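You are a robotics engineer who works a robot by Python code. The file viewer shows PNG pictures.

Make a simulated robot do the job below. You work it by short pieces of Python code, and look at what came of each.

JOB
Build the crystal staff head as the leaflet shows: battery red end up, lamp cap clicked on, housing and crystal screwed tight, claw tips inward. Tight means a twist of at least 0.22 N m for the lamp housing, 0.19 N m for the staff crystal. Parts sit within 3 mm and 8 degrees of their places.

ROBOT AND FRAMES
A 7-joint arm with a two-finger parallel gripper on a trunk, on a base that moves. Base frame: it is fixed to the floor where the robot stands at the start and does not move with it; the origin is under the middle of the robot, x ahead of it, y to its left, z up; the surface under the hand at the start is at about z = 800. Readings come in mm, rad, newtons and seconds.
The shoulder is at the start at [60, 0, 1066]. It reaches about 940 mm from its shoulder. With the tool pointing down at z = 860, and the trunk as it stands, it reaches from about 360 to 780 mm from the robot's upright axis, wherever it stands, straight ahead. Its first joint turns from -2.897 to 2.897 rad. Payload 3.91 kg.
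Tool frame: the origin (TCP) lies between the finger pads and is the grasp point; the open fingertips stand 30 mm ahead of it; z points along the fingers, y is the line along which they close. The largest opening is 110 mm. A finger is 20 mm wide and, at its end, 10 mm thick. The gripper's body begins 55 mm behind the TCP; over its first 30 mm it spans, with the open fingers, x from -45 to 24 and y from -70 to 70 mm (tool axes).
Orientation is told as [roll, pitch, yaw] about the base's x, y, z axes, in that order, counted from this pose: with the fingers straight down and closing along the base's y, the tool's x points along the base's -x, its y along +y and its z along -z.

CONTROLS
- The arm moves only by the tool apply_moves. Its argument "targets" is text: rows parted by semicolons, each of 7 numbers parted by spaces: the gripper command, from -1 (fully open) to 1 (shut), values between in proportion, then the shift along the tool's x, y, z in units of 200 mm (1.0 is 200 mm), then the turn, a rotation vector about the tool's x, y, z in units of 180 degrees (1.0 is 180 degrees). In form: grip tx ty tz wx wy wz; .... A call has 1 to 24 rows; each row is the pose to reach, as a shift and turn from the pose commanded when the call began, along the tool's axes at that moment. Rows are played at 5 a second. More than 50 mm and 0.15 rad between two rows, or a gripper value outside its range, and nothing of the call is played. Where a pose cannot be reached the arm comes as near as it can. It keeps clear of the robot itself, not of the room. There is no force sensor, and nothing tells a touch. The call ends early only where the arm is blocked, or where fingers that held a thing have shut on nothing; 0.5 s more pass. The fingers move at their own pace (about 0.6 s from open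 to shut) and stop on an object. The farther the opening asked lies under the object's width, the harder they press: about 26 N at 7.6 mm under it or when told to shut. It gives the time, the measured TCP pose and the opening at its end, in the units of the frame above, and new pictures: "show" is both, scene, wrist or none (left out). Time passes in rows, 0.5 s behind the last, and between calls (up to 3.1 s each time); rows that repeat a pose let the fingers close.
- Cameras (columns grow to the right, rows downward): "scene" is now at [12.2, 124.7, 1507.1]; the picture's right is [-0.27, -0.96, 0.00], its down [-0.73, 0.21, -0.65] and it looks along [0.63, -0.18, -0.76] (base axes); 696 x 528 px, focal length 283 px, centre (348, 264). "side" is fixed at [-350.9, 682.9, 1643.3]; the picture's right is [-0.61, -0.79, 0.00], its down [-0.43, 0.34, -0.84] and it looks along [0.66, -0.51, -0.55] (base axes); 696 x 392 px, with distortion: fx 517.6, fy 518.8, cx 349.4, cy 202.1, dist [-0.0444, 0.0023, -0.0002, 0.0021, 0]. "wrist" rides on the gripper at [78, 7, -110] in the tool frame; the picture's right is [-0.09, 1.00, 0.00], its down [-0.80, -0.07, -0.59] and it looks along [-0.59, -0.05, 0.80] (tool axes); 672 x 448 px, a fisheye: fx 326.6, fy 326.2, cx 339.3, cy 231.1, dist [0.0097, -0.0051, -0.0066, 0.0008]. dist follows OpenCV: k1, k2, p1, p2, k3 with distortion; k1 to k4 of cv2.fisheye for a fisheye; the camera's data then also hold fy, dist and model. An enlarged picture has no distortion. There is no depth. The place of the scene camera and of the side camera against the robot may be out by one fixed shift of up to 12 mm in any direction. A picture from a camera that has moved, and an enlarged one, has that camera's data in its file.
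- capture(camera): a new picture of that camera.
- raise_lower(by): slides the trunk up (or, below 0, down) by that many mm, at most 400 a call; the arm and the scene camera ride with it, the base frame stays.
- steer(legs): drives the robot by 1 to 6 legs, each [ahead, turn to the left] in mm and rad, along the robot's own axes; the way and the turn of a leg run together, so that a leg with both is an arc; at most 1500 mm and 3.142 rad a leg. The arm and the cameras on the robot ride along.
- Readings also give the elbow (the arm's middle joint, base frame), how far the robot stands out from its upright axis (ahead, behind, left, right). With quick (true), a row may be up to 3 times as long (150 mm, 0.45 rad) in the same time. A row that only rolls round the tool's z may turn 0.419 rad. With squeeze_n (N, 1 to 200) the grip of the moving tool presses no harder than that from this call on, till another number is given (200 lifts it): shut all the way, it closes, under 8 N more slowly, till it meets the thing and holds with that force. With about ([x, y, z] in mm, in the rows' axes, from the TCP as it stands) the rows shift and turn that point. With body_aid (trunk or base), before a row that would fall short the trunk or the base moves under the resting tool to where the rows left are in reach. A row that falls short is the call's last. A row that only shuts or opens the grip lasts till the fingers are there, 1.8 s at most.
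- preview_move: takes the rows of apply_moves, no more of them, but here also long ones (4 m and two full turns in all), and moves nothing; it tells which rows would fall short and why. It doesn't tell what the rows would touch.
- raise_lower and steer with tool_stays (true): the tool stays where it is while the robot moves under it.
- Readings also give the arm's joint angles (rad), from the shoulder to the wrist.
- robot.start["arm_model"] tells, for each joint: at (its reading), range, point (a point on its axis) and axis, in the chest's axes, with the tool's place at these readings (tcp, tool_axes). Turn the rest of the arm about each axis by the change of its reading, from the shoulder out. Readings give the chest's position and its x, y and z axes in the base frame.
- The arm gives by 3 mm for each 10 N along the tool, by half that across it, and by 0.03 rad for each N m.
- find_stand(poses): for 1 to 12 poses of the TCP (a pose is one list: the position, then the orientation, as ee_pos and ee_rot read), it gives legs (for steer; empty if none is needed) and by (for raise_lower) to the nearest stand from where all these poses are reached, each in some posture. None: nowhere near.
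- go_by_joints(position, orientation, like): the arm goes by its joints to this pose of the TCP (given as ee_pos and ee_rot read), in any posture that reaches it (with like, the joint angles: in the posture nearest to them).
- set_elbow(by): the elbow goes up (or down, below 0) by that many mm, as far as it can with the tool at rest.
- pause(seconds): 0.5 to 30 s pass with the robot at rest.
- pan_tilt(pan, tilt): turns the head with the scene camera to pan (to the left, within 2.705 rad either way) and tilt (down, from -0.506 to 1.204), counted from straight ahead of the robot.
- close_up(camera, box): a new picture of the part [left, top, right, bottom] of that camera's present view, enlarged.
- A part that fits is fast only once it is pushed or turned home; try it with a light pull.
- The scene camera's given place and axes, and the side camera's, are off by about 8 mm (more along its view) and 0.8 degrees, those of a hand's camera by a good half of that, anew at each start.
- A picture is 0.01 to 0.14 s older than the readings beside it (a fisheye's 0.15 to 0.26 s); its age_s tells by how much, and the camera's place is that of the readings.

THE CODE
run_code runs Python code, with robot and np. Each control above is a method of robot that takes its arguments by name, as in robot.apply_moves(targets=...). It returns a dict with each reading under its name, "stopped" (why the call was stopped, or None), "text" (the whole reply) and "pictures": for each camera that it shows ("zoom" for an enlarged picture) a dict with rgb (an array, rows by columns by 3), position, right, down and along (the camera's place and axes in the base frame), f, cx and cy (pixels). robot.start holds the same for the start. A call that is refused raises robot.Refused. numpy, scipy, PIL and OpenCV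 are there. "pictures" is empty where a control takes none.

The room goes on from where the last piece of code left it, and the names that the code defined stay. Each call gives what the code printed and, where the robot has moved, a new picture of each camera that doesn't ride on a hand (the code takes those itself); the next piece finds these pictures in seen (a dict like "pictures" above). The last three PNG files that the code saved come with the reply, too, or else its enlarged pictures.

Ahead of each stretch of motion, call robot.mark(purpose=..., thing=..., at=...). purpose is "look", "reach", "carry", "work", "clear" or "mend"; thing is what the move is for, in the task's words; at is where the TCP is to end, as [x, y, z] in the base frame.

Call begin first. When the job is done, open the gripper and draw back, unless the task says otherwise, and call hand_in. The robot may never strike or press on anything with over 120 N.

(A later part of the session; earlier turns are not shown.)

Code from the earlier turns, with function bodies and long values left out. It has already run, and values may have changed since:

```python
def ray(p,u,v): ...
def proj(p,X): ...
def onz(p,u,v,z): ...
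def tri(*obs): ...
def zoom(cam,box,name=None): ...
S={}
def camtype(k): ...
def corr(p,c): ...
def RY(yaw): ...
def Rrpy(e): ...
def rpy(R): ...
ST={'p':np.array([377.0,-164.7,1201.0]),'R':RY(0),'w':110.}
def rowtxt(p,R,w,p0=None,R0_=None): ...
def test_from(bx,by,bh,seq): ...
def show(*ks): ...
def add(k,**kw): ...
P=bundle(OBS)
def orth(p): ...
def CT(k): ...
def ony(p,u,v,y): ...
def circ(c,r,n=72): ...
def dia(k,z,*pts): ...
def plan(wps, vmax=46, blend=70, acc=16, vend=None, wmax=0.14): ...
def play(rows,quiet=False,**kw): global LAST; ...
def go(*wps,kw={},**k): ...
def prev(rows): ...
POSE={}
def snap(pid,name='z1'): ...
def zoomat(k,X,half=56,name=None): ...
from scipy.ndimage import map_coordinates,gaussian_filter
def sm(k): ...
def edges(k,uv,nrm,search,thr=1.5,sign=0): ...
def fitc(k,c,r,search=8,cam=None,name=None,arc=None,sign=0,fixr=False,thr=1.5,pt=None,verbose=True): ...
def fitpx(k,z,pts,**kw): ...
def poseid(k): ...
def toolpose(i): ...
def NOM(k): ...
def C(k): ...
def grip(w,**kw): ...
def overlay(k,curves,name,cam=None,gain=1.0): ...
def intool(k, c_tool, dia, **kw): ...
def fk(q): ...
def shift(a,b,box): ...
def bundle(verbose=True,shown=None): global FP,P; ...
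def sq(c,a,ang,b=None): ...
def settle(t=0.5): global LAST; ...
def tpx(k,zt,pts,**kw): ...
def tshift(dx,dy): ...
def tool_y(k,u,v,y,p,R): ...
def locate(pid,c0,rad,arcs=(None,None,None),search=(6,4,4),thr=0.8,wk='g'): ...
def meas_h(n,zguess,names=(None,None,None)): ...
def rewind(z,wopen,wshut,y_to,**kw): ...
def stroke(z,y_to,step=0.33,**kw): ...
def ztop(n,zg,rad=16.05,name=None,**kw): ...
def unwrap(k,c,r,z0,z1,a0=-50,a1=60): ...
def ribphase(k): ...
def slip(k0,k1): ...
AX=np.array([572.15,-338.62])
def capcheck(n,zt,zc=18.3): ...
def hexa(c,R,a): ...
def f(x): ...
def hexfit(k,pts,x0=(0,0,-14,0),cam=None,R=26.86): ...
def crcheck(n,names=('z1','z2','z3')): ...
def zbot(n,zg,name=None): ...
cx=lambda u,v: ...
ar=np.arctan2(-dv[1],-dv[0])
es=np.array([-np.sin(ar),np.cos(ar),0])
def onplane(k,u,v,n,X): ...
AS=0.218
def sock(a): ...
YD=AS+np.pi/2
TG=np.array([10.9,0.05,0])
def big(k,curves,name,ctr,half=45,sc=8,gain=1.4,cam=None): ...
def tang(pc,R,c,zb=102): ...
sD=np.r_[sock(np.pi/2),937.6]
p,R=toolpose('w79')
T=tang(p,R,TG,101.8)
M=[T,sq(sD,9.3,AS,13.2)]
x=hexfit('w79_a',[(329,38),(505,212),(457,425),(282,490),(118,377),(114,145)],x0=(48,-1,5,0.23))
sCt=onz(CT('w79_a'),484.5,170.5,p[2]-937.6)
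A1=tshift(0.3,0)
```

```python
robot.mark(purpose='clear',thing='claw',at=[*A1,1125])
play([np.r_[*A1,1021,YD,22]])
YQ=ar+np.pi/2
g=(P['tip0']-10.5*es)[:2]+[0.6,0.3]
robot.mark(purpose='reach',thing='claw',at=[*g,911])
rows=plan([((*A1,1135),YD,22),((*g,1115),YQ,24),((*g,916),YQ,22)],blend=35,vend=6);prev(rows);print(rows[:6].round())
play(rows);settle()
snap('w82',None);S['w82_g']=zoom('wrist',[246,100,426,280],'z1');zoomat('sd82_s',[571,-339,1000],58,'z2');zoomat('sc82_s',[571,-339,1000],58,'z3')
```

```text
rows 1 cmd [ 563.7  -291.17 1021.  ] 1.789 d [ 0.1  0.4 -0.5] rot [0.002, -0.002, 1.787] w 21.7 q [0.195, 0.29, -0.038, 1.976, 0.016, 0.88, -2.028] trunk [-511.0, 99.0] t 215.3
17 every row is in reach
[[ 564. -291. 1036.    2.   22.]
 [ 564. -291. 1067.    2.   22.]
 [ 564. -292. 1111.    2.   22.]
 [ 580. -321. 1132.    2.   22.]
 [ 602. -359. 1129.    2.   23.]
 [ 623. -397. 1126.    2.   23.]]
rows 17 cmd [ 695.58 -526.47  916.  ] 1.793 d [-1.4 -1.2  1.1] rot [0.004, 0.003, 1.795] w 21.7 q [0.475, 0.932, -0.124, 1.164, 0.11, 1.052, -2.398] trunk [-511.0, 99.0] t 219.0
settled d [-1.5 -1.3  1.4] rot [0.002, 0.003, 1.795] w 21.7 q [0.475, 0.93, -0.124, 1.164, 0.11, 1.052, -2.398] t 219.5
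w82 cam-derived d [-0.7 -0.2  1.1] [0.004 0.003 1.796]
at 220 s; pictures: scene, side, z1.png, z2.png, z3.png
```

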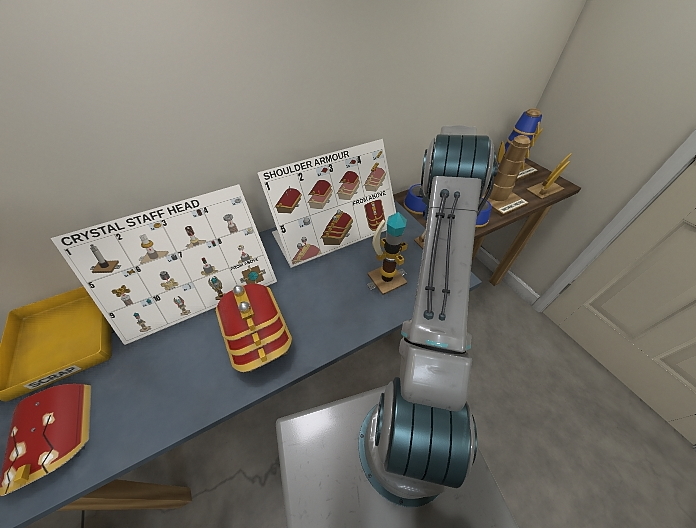

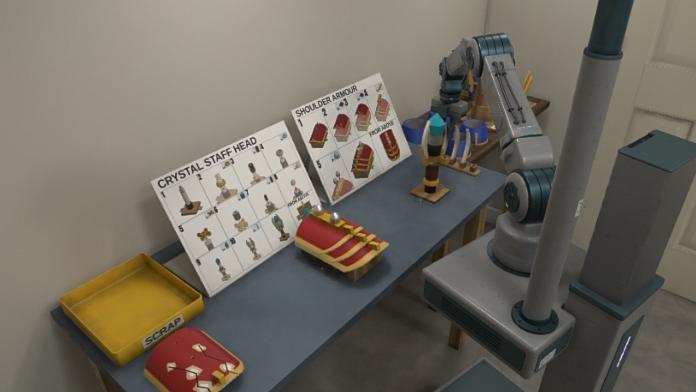

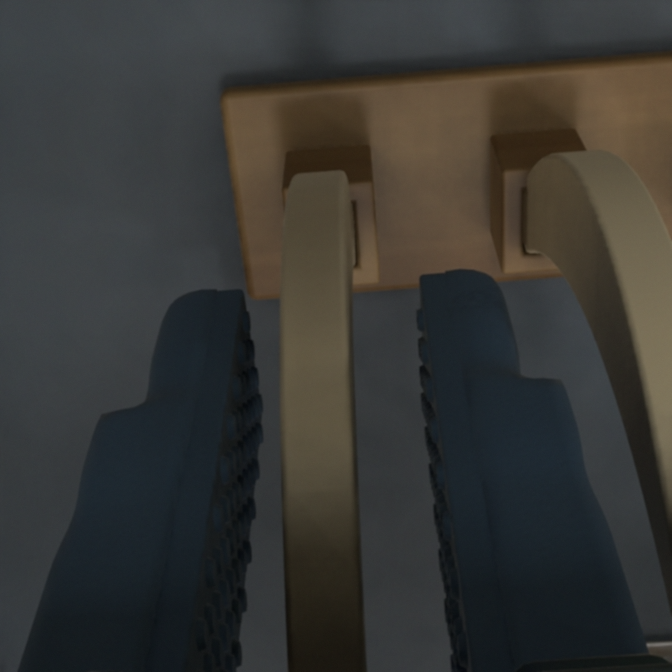

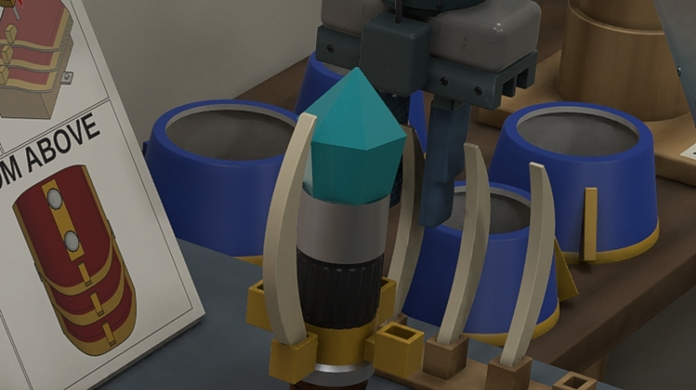

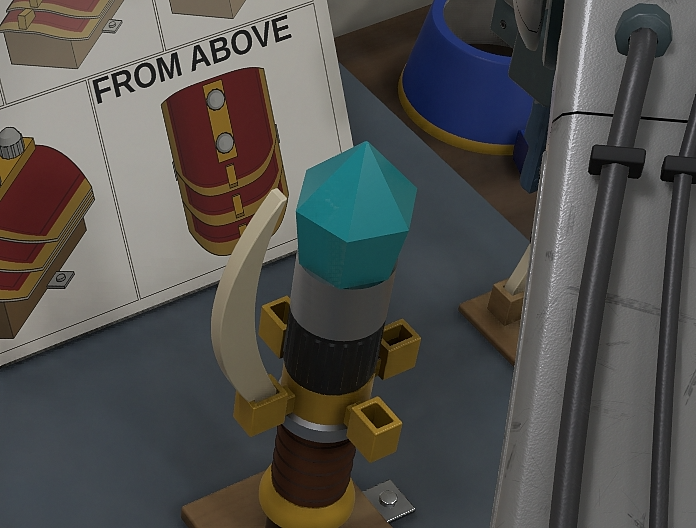

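```python
tD,res=tri((C('sd82_s'),308,116),(C('sc82_s'),279,192));print('tip D',tD,res,'at z',onz(C('sc82_s'),279,192,1055),'nominal',sock(np.pi/2))
k='w82_g';zt=toolpose('w82')[0][2]
print([onz(CT(k),u,v,zt-826).round(2) for u,v in [(372,181),(378,282),(284,187)]],onz(CT(k),319,172,zt-860),onz(CT(k),320,450,zt-915))
g=tshift(0,-1.0)
play([np.r_[*g,z,YQ,w] for z,w in ((912,17),(910,14),(910,0))]);settle()
snap('w83',None);S['w83_t']=zoom('wrist',[280,110,392,222],'z1')
```

```text
tip D [ 564.846 -299.872 1054.625] [0.37, 0.37] at z [ 564.955 -299.686 1055.   ] nominal [ 564.148 -302.496]
[array([-0.87,  6.16, 91.24]), array([-20.81,   5.87,  91.24]), array([-0.6 , -9.78, 91.24])] [14.193 -1.447 57.242] [ 1.689 -1.816  2.242]
rows 3 cmd [ 696.55 -526.25  910.  ] 1.793 d [-1.  -1.6  2.5] rot [0.004, 0.001, 1.795] w 7.9 q [0.473, 0.944, -0.122, 1.155, 0.11, 1.049, -2.395] trunk [-511.0, 99.0] t 220.7
settled d [-1.  -1.6  2.5] rot [0.004, 0.001, 1.795] w 7.8 q [0.473, 0.944, -0.122, 1.155, 0.11, 1.049, -2.395] t 221.2
w83 cam-derived d [-0.4 -0.1  0.4] [0.003 0.004 1.799]
at 221 s; pictures: scene, side, z1.png
```

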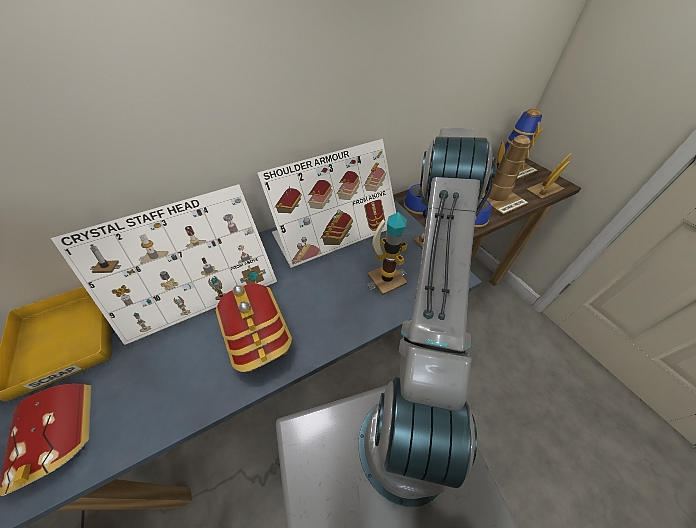

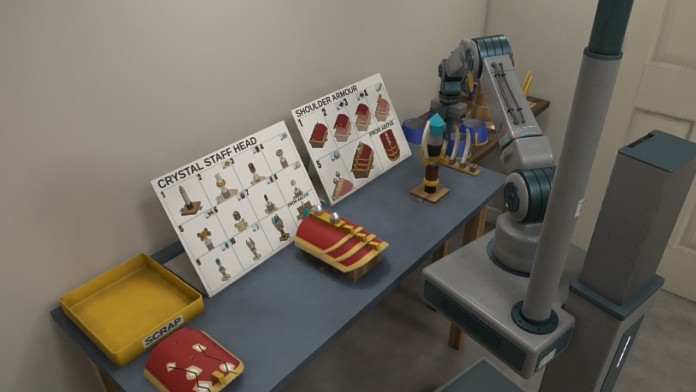

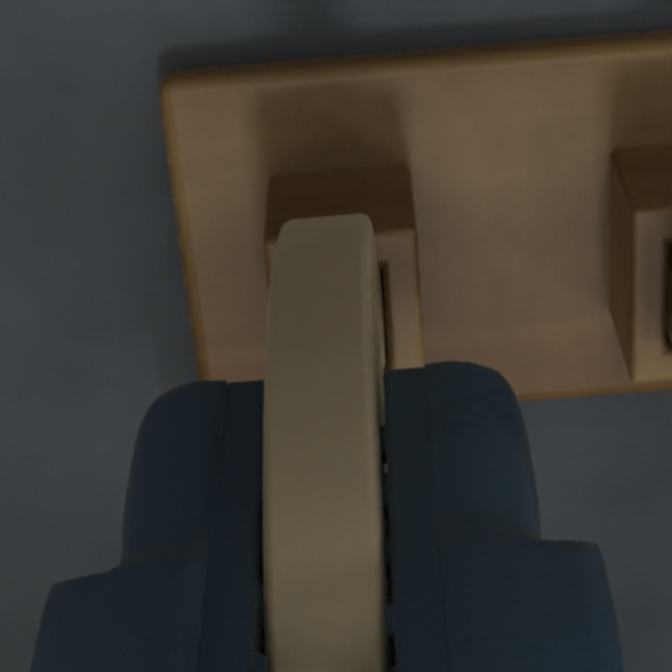

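```python
ZP=toolpose('w83')[0][2];E=np.array([onz(CT('w83_t'),u,v,ZP-826) for u,v in [(265.5,239),(416,230)]]);print(ZP,E)
TG=np.array([E[:,0].mean()-10.0,0.0,0]);print(TG,E[:,1].mean())
YA=AS+np.pi
A1=sock(0)-(RY(YA)@TG)[:2]+[0.7,0.3];print(A1)
ZS=937.6+ZP-826-0.5   # TCP height when seated
rows=plan([((*g,965),YQ,0),((680,-450,1070),2.5,0),((*(A1+[12,-8]),1072),YA-0.15,0),((*A1,ZS+22),YA,0)],blend=30,vend=9,acc=12,wmax=0.148);prev(rows);print(rows.round(2));print(np.linalg.norm(rows[:,:2]-AX,axis=1).round())
```

```text
911.4410125768995 [[-0.637 -7.809 85.441]
 [-1.051  8.455 85.441]]
[-10.844   0.      0.   ] 0.3230639841997909
[ 619.562 -327.972]
15 every row is in reach
[[ 696.55 -526.25  922.      1.79    0.  ]
 [ 696.46 -525.82  945.98    1.8     0.  ]
 [ 694.3  -515.89  977.79    1.89    0.  ]
 [ 690.84 -499.92 1001.26    2.04    0.  ]
 [ 687.37 -483.95 1023.25    2.19    0.  ]
 [ 683.9  -467.99 1045.23    2.33    0.  ]
 [ 678.97 -450.28 1062.44    2.48    0.  ]
 [ 671.06 -429.09 1069.99    2.63    0.  ]
 [ 661.07 -405.44 1070.78    2.78    0.  ]
 [ 650.97 -381.66 1071.2     2.93    0.  ]
 [ 641.08 -358.47 1071.47    3.07    0.  ]
 [ 632.96 -341.82 1068.42    3.19    0.  ]
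 [ 626.5  -332.72 1060.24    3.27    0.  ]
 [ 621.88 -329.52 1049.84    3.33    0.  ]
 [ 619.56 -327.97 1044.54    3.36    0.  ]]
[225. 225. 215. 200. 185. 171. 155. 134. 111.  90.  72.  61.  55.  51.  49.]
at 221 s; pictures: scene, side
```

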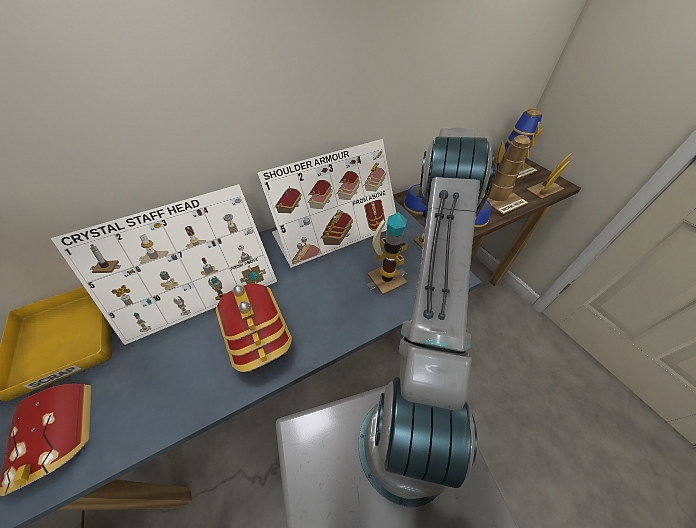

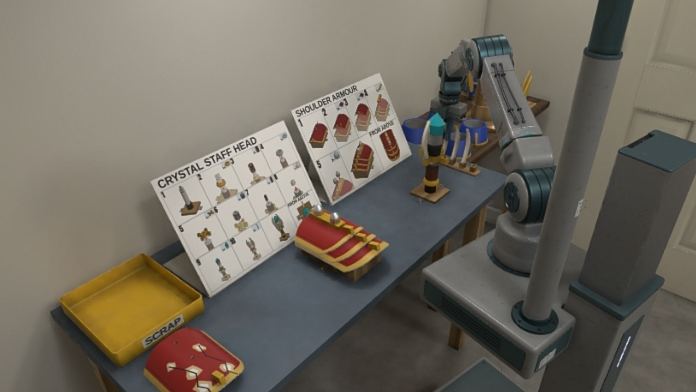

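```python
robot.mark(purpose='carry',thing='claw',at=[*A1,ZS])
rows=np.vstack([[np.r_[*g,915,YQ,0]],[np.r_[*g,927,YQ,0]],rows[1:]])
play(rows);settle()
snap('w84',None);S['w84_t']=zoom('wrist',[280,100,392,212],'z1');zoomat('sd84_s',[571,-339,960],58,'z2');zoomat('sc84_s',[571,-339,960],58,'z3')
```

```text
rows 16 cmd [ 619.56 -327.97 1044.54] 3.36 d [ 0.5 -1.6  0.8] rot [-0.001, 0.001, -2.929] w 7.8 q [1.115, 0.766, 1.276, 1.721, -0.77, 1.257, -3.007] trunk [-511.0, 99.0] t 224.8
settled d [ 0.6 -1.8  0.9] rot [-0.003, 0.001, -2.931] w 7.8 q [1.114, 0.764, 1.274, 1.721, -0.77, 1.257, -3.007] t 225.3
w84 cam-derived d [-0.5 -1.5  0.2] [-0.001  0.002 -2.928]
at 225 s; pictures: scene, side, z1.png, z2.png, z3.png
```

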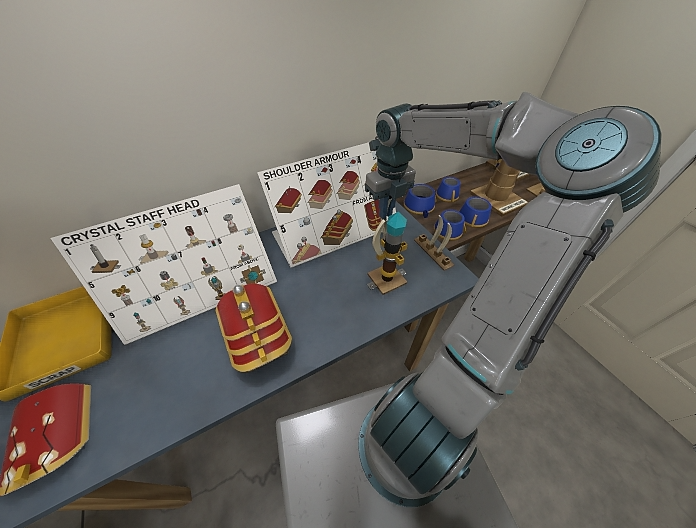

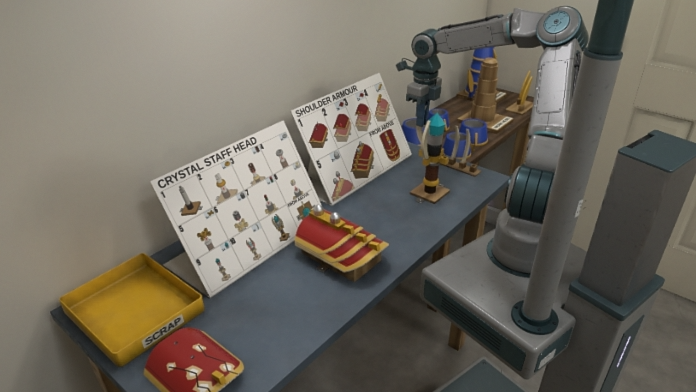

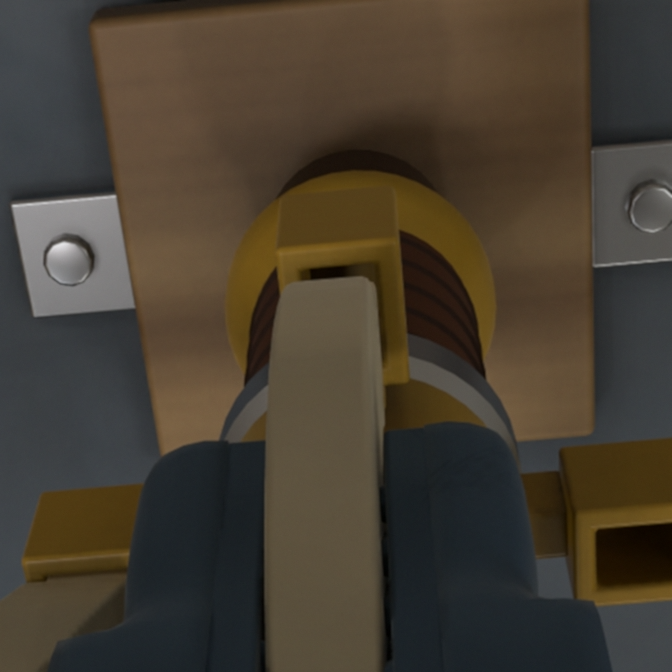

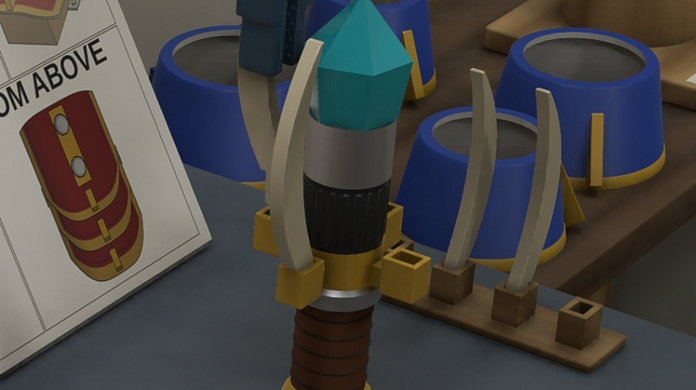

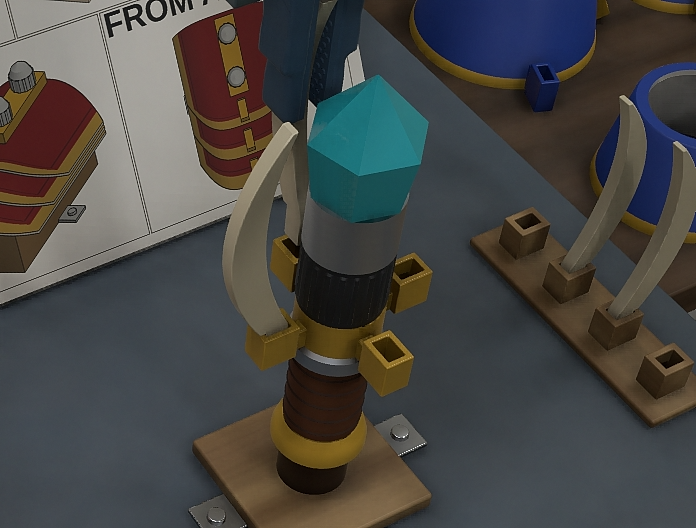

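```python
def sockfit(n,name='z1',g0=None):
    # fit the near edge of the hole and the socket's sides, in the tool frame
    k='w%d_t'%n;cam=CT(k);zt=toolpose('w%d'%n)[0][2]-937.6;im=sm(k).sum(2)
    def val(X):
        uv=proj(cam,X);return map_coordinates(im,[uv[:,1]-.5,uv[:,0]-.5],order=1)
    ys=np.linspace(-3.5,3.5,9);xs=np.linspace(5.6,6.2,3);best=None
    for x in np.arange(-14,-7.5,0.1):
        for y in np.arange(-3,3,0.1):
            o=np.array([x,y,zt]);e=0.35
            outp=np.r_[np.c_[0*ys+6.6+e,ys,0*ys],np.c_[xs,0*xs+4.65+e,0*xs],np.c_[xs,0*xs-4.65-e,0*xs]]
            inp=np.r_[np.c_[0*ys+6.6-e,ys,0*ys],np.c_[xs,0*xs+4.65-e,0*xs],np.c_[xs,0*xs-4.65+e,0*xs]]
            s=(val(o+outp)-val(o+inp)).sum()
            if best is None or s>best[0]: best=(s,o)
    o=best[1];print('socket in tool',o,'offset',(o-TG)[:2])
    big(k,[sq(o,13.2,0,9.3),sq(o,19.2,0,15.3)],name,o,half=110,sc=3,cam=cam)
    return (o-TG)[:2]
d=sockfit(84,'z1')
A1=tshift(*(0.75*d))
play([np.r_[*A1,z,YA,0] for z in (ZS+19.5,ZS+18)]);settle()
snap('w85',None);S['w85_t']=zoom('wrist',[280,100,392,212]);d=sockfit(85,'z2');zoomat('sc85_s',[571,-339,960],58);sA=np.r_[sock(0),937.6];big('sc85_s',[],'z3',sA)
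```

```text
socket in tool [-12.2    -0.3   107.466] offset [-1.356 -0.3  ]
rows 2 cmd [ 618.52 -327.97 1040.54] 3.36 d [-0.5 -0.9 -0.3] rot [-0.003, 0.002, -2.921] w 7.8 q [1.136, 0.81, 1.326, 1.733, -0.82, 1.281, -2.974] trunk [-511.0, 99.0] t 226.2
settled d [ 0.4 -0.   0.4] rot [-0.003, 0.002, -2.921] w 7.8 q [1.133, 0.81, 1.325, 1.733, -0.82, 1.281, -2.974] t 226.7
w85 cam-derived d [-1.   0.4  0.6] [-0.002  0.002 -2.922]
socket in tool [-10.6     0.8   103.427] offset [0.244 0.8  ]
at 227 s; pictures: scene, side, z1.png, z2.png, z3.png
```

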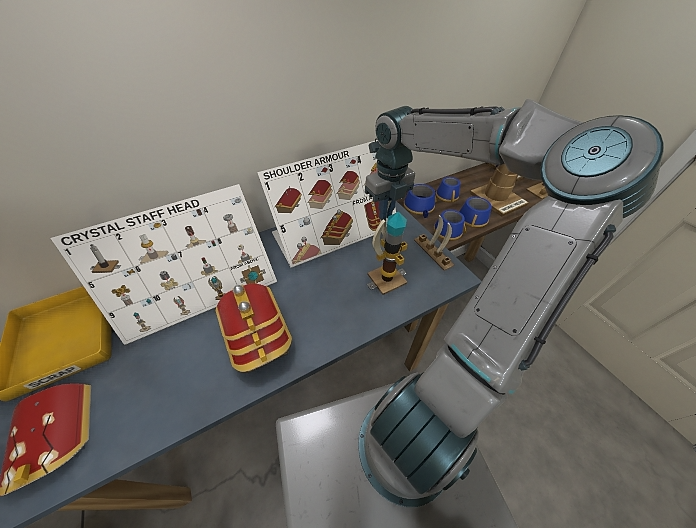

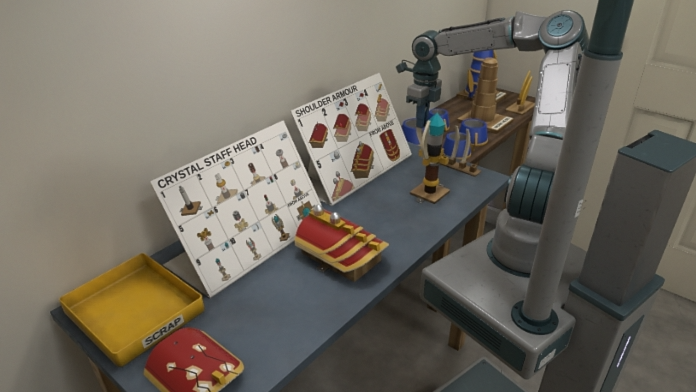

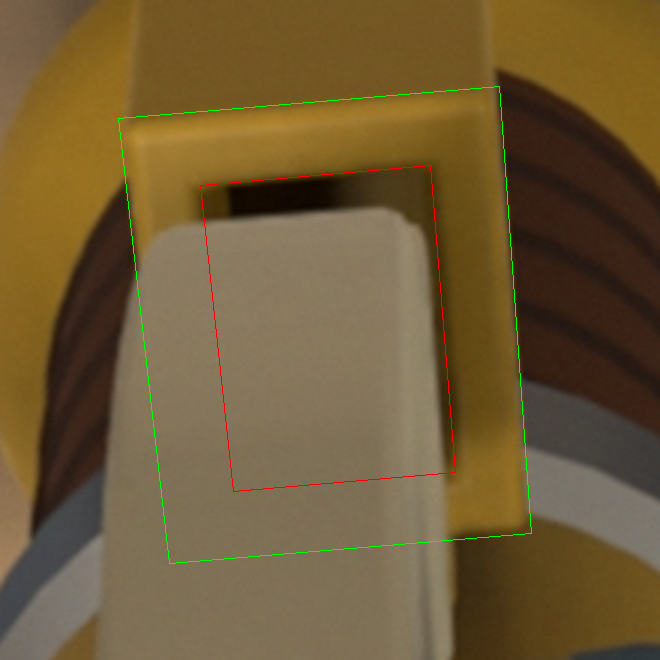

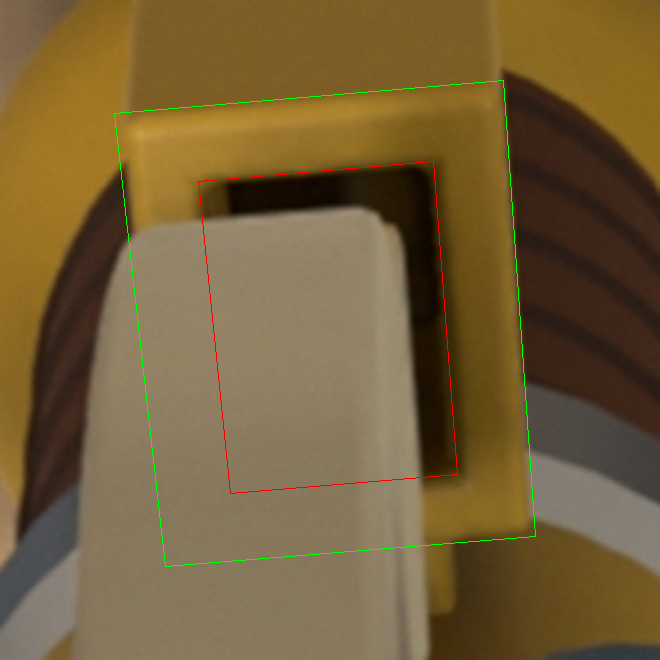

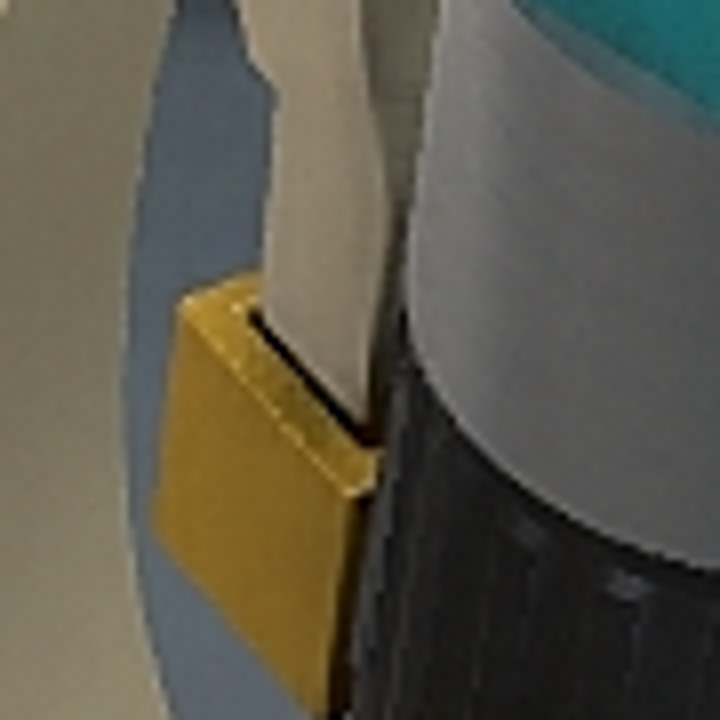

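```python
A1=tshift(0.1,0.65)
play([np.r_[*A1,ZS+z,YA,0] for z in (17.3,15.5,13.5,11.5)])
snap('w86',None);S['w86_t']=zoom('wrist',[280,100,392,212],'z1');zoomat('sc86_s',[571,-339,960],58);big('sc86_s',[],'z2',sA)
print(shift('w85_t','w86_t',(275,285,375,420)))
```

```text
rows 4 cmd [ 618.76 -328.59 1034.04] 3.36 d [-1.5 -0.7  0.9] rot [-0.002, 0.005, -2.92] w 7.8 q [1.134, 0.817, 1.318, 1.742, -0.829, 1.265, -2.972] trunk [-511.0, 99.0] t 227.8
w86 cam-derived d [-0.9 -1.7  0.8] [-0.001  0.005 -2.921]
(array([-4.94 , 24.119]), np.float32(0.8371757))
at 228 s; pictures: scene, side, z1.png, z2.png
```

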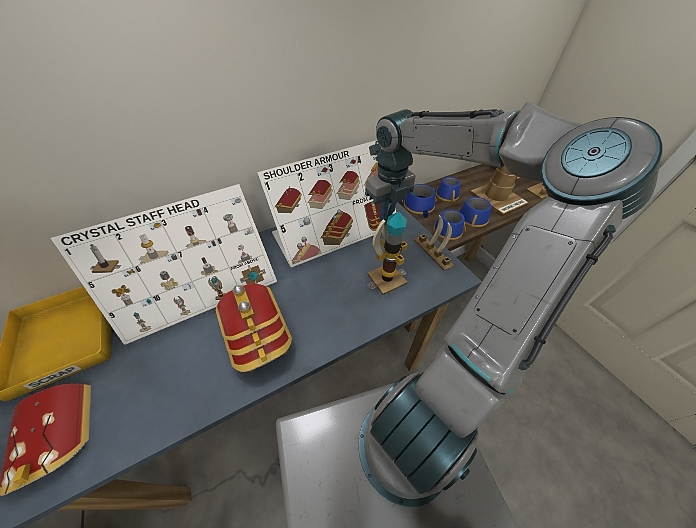

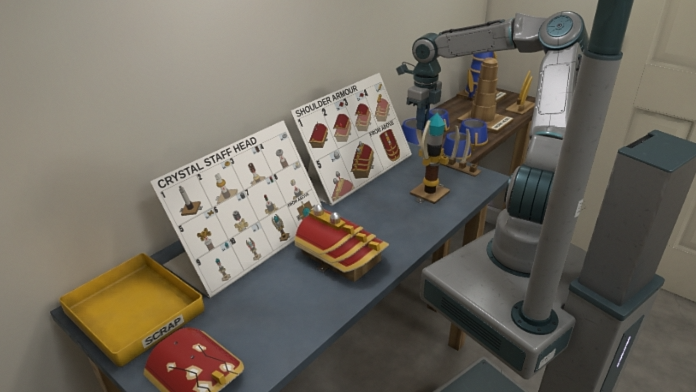

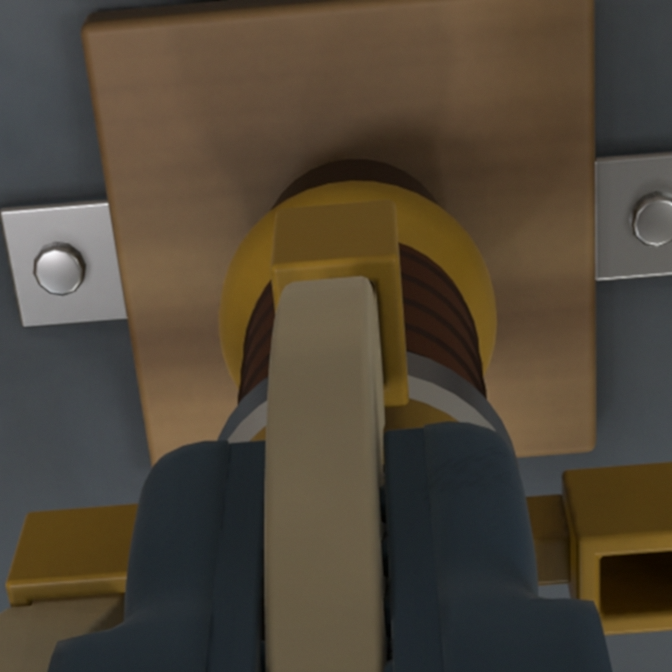

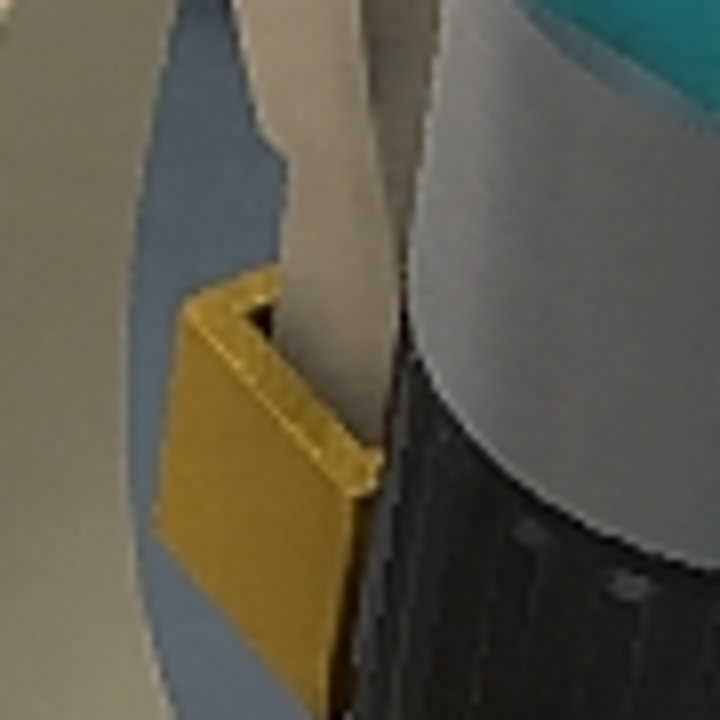

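```python
robot.mark(purpose='work',thing='claw',at=[*A1,ZS])
A1=tshift(0.5,-0.3)
play([np.r_[*A1,ZS+z,YA,0] for z in (8.5,4.5,1,-1.5,-4)])
snap('w87',None);S['w87_t']=zoom('wrist',[280,100,392,212],'z1');zoomat('sc87_s',[571,-339,960],58);big('sc87_s',[],'z2',sA)
```

```text
rows 5 cmd [ 619.18 -328.18 1018.54] 3.36 d [ 0.  -0.9  4.7] rot [0.0, 0.0, -2.921] w 7.8 q [1.119, 0.831, 1.295, 1.749, -0.845, 1.25, -2.96] trunk [-511.0, 99.0] t 228.9
w87 cam-derived d [-1.  -1.   4.6] [-0.001  0.001 -2.921]
at 229 s; pictures: scene, side, z1.png, z2.png
```

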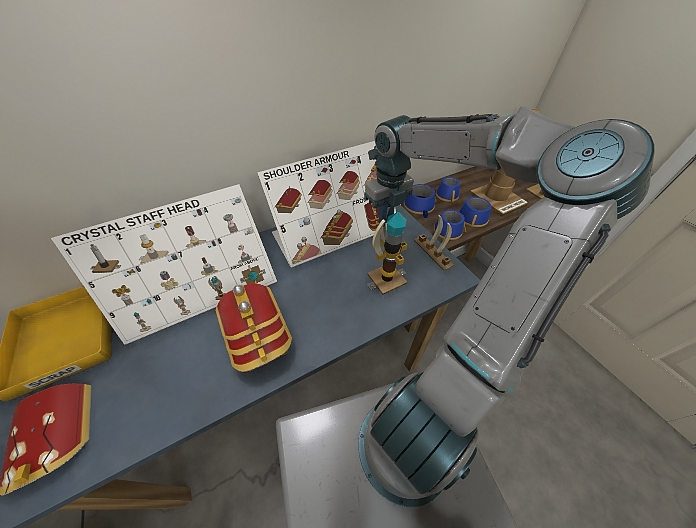

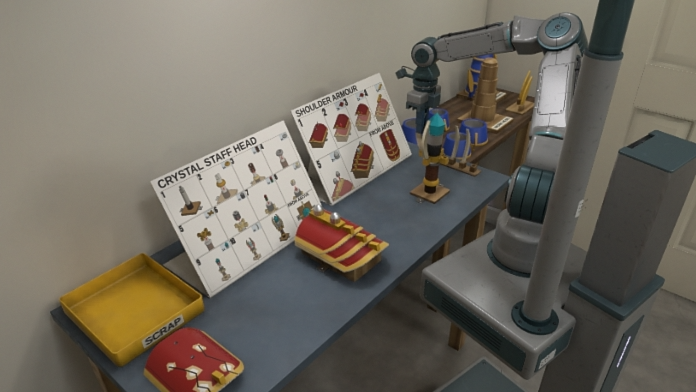

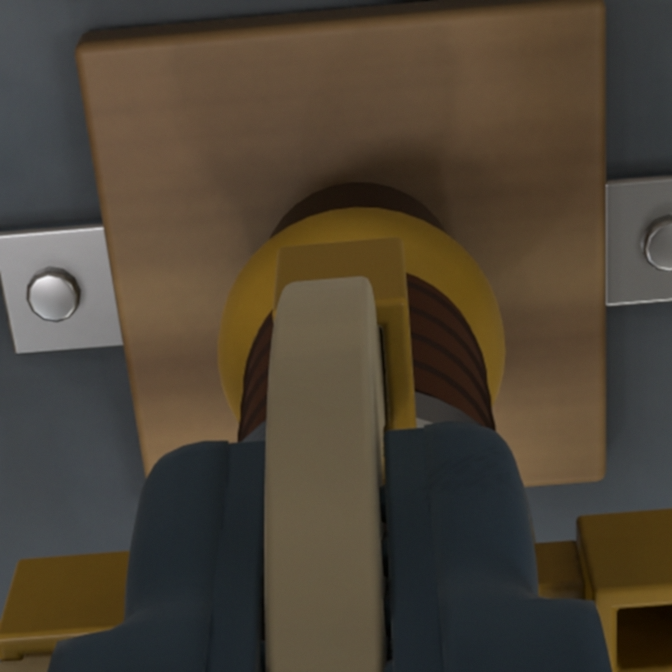

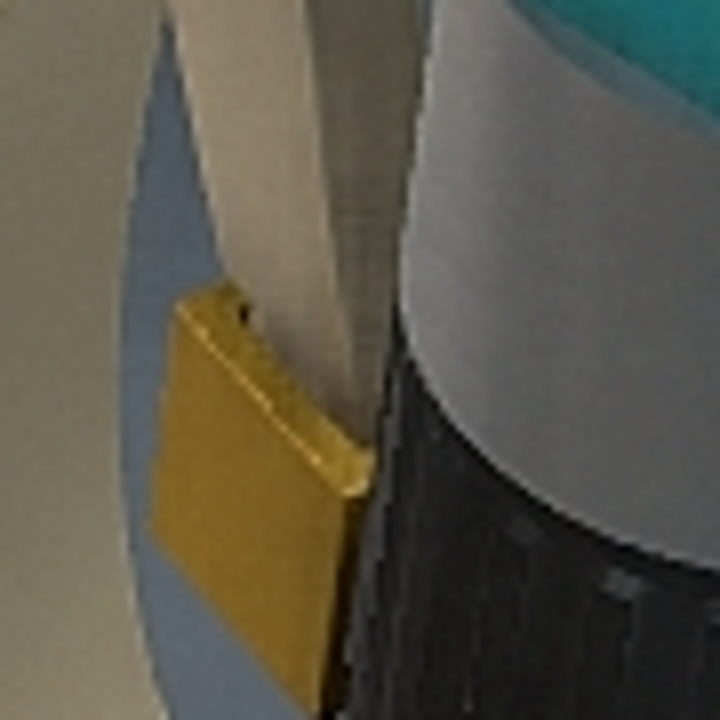

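```python
robot.mark(purpose='clear',thing='claw',at=[*A1,1125])
play([np.r_[*A1,ZS,YA,22]])
g=(P['tip2']-10.5*es)[:2]+[1.0,0.6]
robot.mark(purpose='reach',thing='claw',at=[*g,911])
rows=plan([((*A1,1135),YA,22),((*(g+[0,25]),1110),YQ+0.3,24),((*g,1015),YQ,24),((*g,916),YQ,22)],blend=30,vend=6);prev(rows);print(rows[[0,1,2,3,4,-7,-6,-5,-4]].round(2))
play(rows);settle()
snap('w88',None);S['w88_g']=zoom('wrist',[246,100,426,280],'z1');zoomat('sd88_s',[571,-339,1000],58,'z2');zoomat('sc88_s',[571,-339,1000],58,'z3')
```

```text
rows 1 cmd [ 619.18 -328.18 1022.54] 3.36 d [0.7 0.1 1.2] rot [0.0, -0.002, -2.921] w 21.7 q [1.117, 0.829, 1.295, 1.745, -0.845, 1.251, -2.962] trunk [-511.0, 99.0] t 229.7
20 every row is in reach
[[ 619.18 -328.18 1038.17    3.36   22.  ]
 [ 619.18 -328.18 1069.42    3.36   22.  ]
 [ 619.18 -329.08 1114.29    3.35   22.01]
 [ 619.12 -348.72 1131.43    3.22   22.22]
 [ 619.06 -369.31 1129.61    3.09   22.43]
 [ 618.6  -537.62 1038.57    1.87   23.99]
 [ 618.6  -543.13 1003.88    1.8    23.72]
 [ 618.6  -543.9   974.6     1.79   23.18]
 [ 618.6  -543.9   951.16    1.79   22.71]]
rows 20 cmd [ 618.6 -543.9  916. ] 1.793 d [-0.6 -2.  -0.2] rot [0.0, -0.004, 1.791] w 21.7 q [1.182, 1.019, 0.953, 1.442, -0.869, 1.134, -1.871] trunk [-511.0, 99.0] t 234.1
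settled d [-0.5 -1.8 -0.4] rot [0.0, -0.004, 1.791] w 21.7 q [1.182, 1.021, 0.953, 1.443, -0.869, 1.134, -1.871] t 234.6
w88 cam-derived d [-1.7 -1.3  0.6] [-0.    -0.003  1.792]
at 235 s; pictures: scene, side, z1.png, z2.png, z3.png
```

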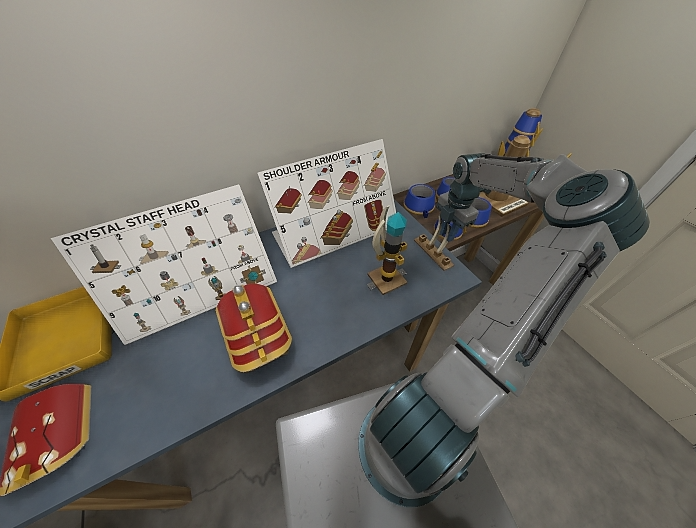

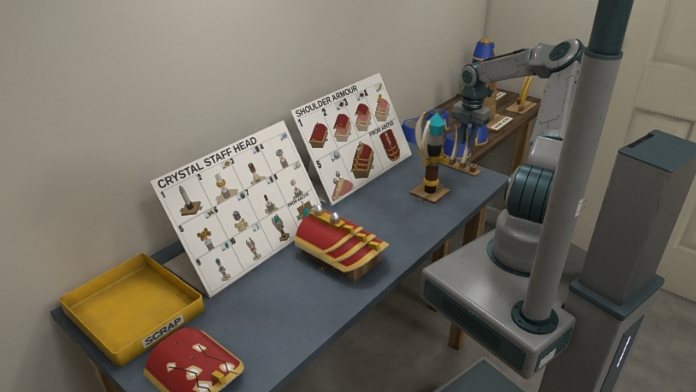

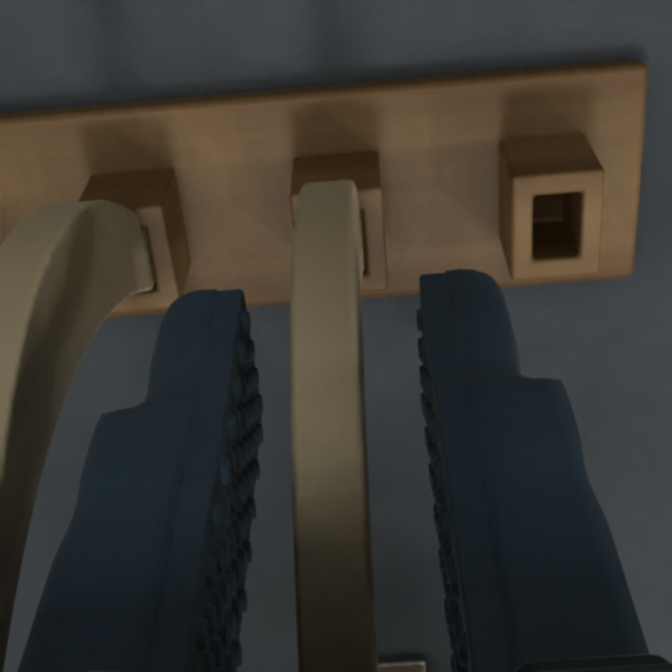

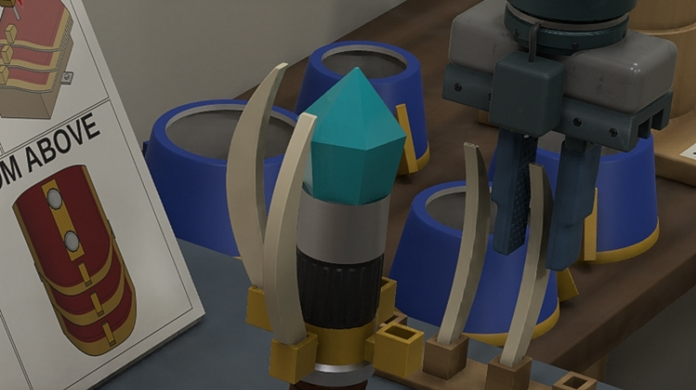

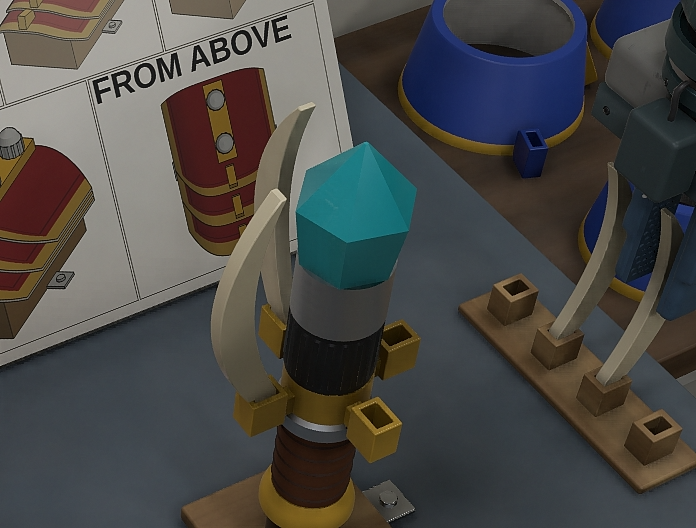

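```python
g=tshift(0,-0.6)
robot.mark(purpose='reach',thing='claw',at=[*map(float,g),910.0])
play([np.r_[*g,z,YQ,w] for z,w in ((912,17),(910,14),(910,0))]);settle()
snap('w89',None);S['w89_t']=zoom('wrist',[280,110,392,222],'z1');ZP=toolpose('w89')[0][2];print(ZP,S['w89_t']['rgb'].shape)
```

```text
rows 3 cmd [ 619.18 -543.77  910.  ] 1.793 d [ 0.3 -0.4  0.1] rot [0.001, 0.0, 1.79] w 7.3 q [1.173, 1.026, 0.944, 1.443, -0.876, 1.127, -1.864] trunk [-511.0, 99.0] t 236.3
settled d [ 0.4 -0.2  0.1] rot [0.002, 0.002, 1.79] w 7.3 q [1.173, 1.026, 0.942, 1.443, -0.878, 1.126, -1.862] t 236.8
w89 cam-derived d [-0.3 -0.7 -0.7] [0.004 0.001 1.793]
909.684377682079 (672, 672, 3)
at 237 s; pictures: scene, side, z1.png
```

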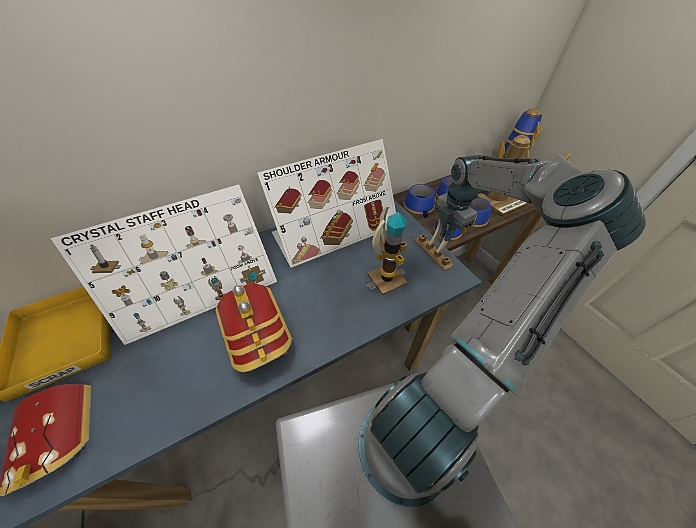

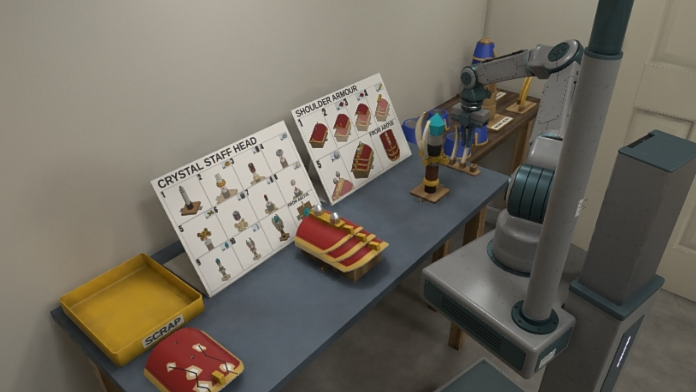

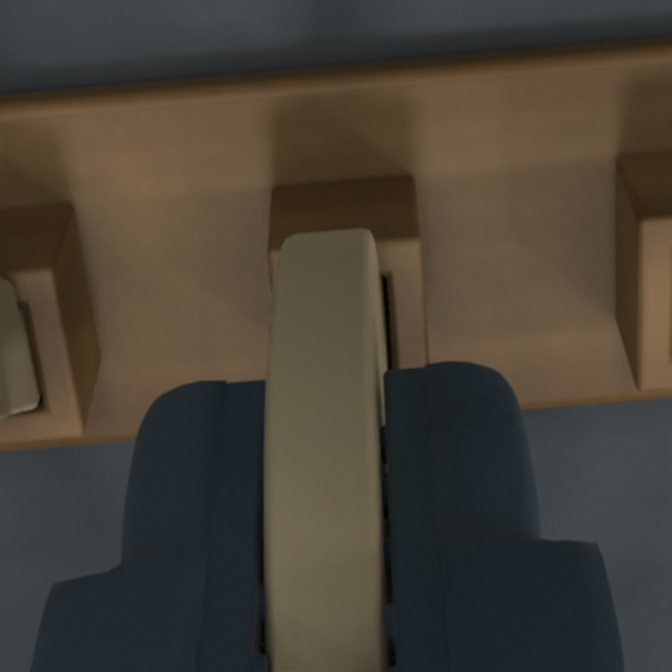

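```python
E=np.array([onz(CT('w89_t'),u,v,ZP-826) for u,v in ((268,251),(421,237))]);print(E)
print([k for k in S if k.startswith('w8')])
for k in ('w83','w84','w85','w86','w87','w88','w89'):
    if k in POSE: print(k,POSE[k]['cmd'],POSE[k]['yaw'],POSE[k]['w'])
print(TG,ZS)
```

```text
[[-1.304 -7.559 83.684]
 [-1.18   8.924 83.684]]
['w8', 'w8_g', 'w80', 'w81', 'w81_a', 'w82', 'w82_g', 'w83', 'w83_t', 'w84', 'w84_t', 'w85', 'w85_t', 'w86', 'w86_t', 'w87', 'w87_t', 'w88', 'w88_g', 'w89', 'w89_t']
w83 [ 696.553 -526.251  910.   ] 1.7932879224358742 7.8
w84 [ 619.562 -327.972 1044.541] 3.359592653589793 7.8
w85 [ 618.52  -327.973 1040.541] 3.359592653589793 7.8
w86 [ 618.758 -328.586 1034.041] 3.359592653589793 7.8
w87 [ 619.181 -328.185 1018.541] 3.359592653589793 7.8
w88 [ 618.599 -543.898  916.   ] 1.7932879224358742 21.7
w89 [ 619.184 -543.766  910.   ] 1.7932879224358742 7.3
[-10.844   0.      0.   ] 1022.5410125768994
at 237 s; pictures: none, as the robot has not moved
```

```python
TG=np.array([E[:,0].mean()-10,0,0]);ZS=937.6+ZP-826-0.5;Y=AS
A1=sock(np.pi)-(RY(Y)@TG)[:2]+[0.7,0.3]
out=RY(Y)[:2,0]
print(TG,ZS,A1,out)
rows0=[np.r_[*g,z,YQ,0] for z in (915,927)]
sv=dict(ST);ST.update(p=np.r_[g,927.])
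rows=plan([((*g,985),YQ,0),((575,-480,1066),1.15,0),((515,-395,1070),0.5,0),((*(A1+12*out),1064),Y,0),((*A1,ZS+22),Y,0)],blend=35,vend=6)
ST.update(sv)
rows=np.r_[rows0,rows]
print(len(rows));print(np.c_[rows,np.linalg.norm(rows[:,:2]-AX,axis=1)].round(2))
print(prev(rows[:24]))
```

```text
[-11.242   0.      0.   ] 1020.7843776820791 [ 525.75  -348.754] [-0.976 -0.216]
19
[[ 619.18 -543.77  915.      1.79    0.    210.47]
 [ 619.18 -543.77  927.      1.79    0.    210.47]
 [ 619.18 -543.77  942.74    1.79    0.    210.47]
 [ 617.79 -541.76  973.99    1.77    0.    208.21]
 [ 608.56 -528.43 1004.03    1.64    0.    193.27]
 [ 599.1  -514.78 1021.82    1.5     0.    178.21]
 [ 589.64 -501.14 1039.15    1.36    0.    163.45]
 [ 579.7  -486.83 1054.      1.23    0.    148.4 ]
 [ 568.64 -471.03 1063.2     1.09    0.    132.46]
 [ 556.54 -453.85 1067.18    0.95    0.    116.29]
 [ 543.84 -435.86 1068.08    0.81    0.    101.28]
 [ 531.27 -417.82 1068.88    0.67    0.     89.13]
 [ 521.74 -400.82 1069.02    0.55    0.     80.07]
 [ 516.24 -385.53 1068.31    0.44    0.     72.98]
 [ 514.5  -372.02 1066.83    0.35    0.     66.63]
 [ 514.92 -360.75 1064.09    0.28    0.     61.36]
 [ 517.48 -351.82 1057.97    0.23    0.     56.24]
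 [ 522.91 -349.38 1047.92    0.22    0.     50.4 ]
 [ 525.75 -348.75 1042.78    0.22    0.     47.49]]
19 every row is in reach
None
at 237 s; pictures: scene, side
```

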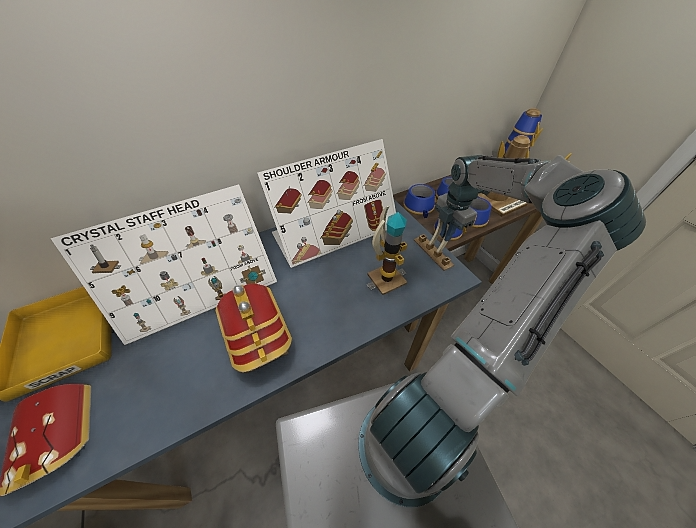

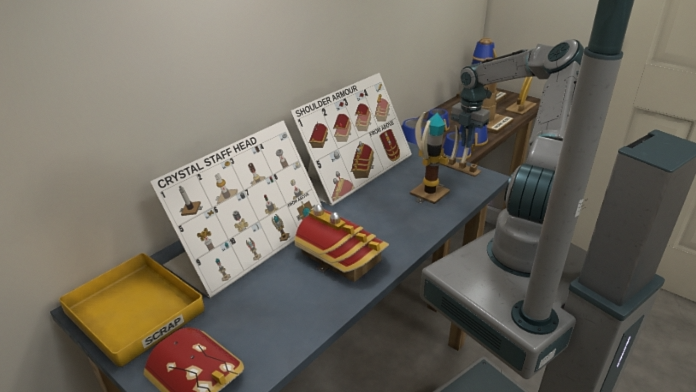

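```python
robot.mark(purpose='carry',thing='claw',at=[*map(float,A1),float(ZS)])
play(rows);settle()
snap('w90','z2');S['w90_t']=zoom('wrist',[280,100,392,212]);d=sockfit(90)
zoomat('sd90_s',[555,-343,990],45,'z3')
```

```text
rows 19 cmd [ 525.75 -348.75 1042.78] 0.218 d [-0.2 -0.9  1.1] rot [0.002, 0.0, 0.22] w 7.3 q [1.183, 0.326, 0.941, 2.007, -0.319, 0.963, -0.3] trunk [-511.0, 99.0] t 241.7
settled d [-0.1 -0.8  1. ] rot [0.002, 0.0, 0.22] w 7.3 q [1.183, 0.326, 0.941, 2.007, -0.319, 0.963, -0.3] t 242.2
w90 cam-derived d [-0.  -1.3  1.1] [0.002 0.001 0.222]
socket in tool [-11.4    -0.4   106.222] offset [-0.158 -0.4  ]
at 242 s; pictures: scene, side, z2.png, z1.png, z3.png
```

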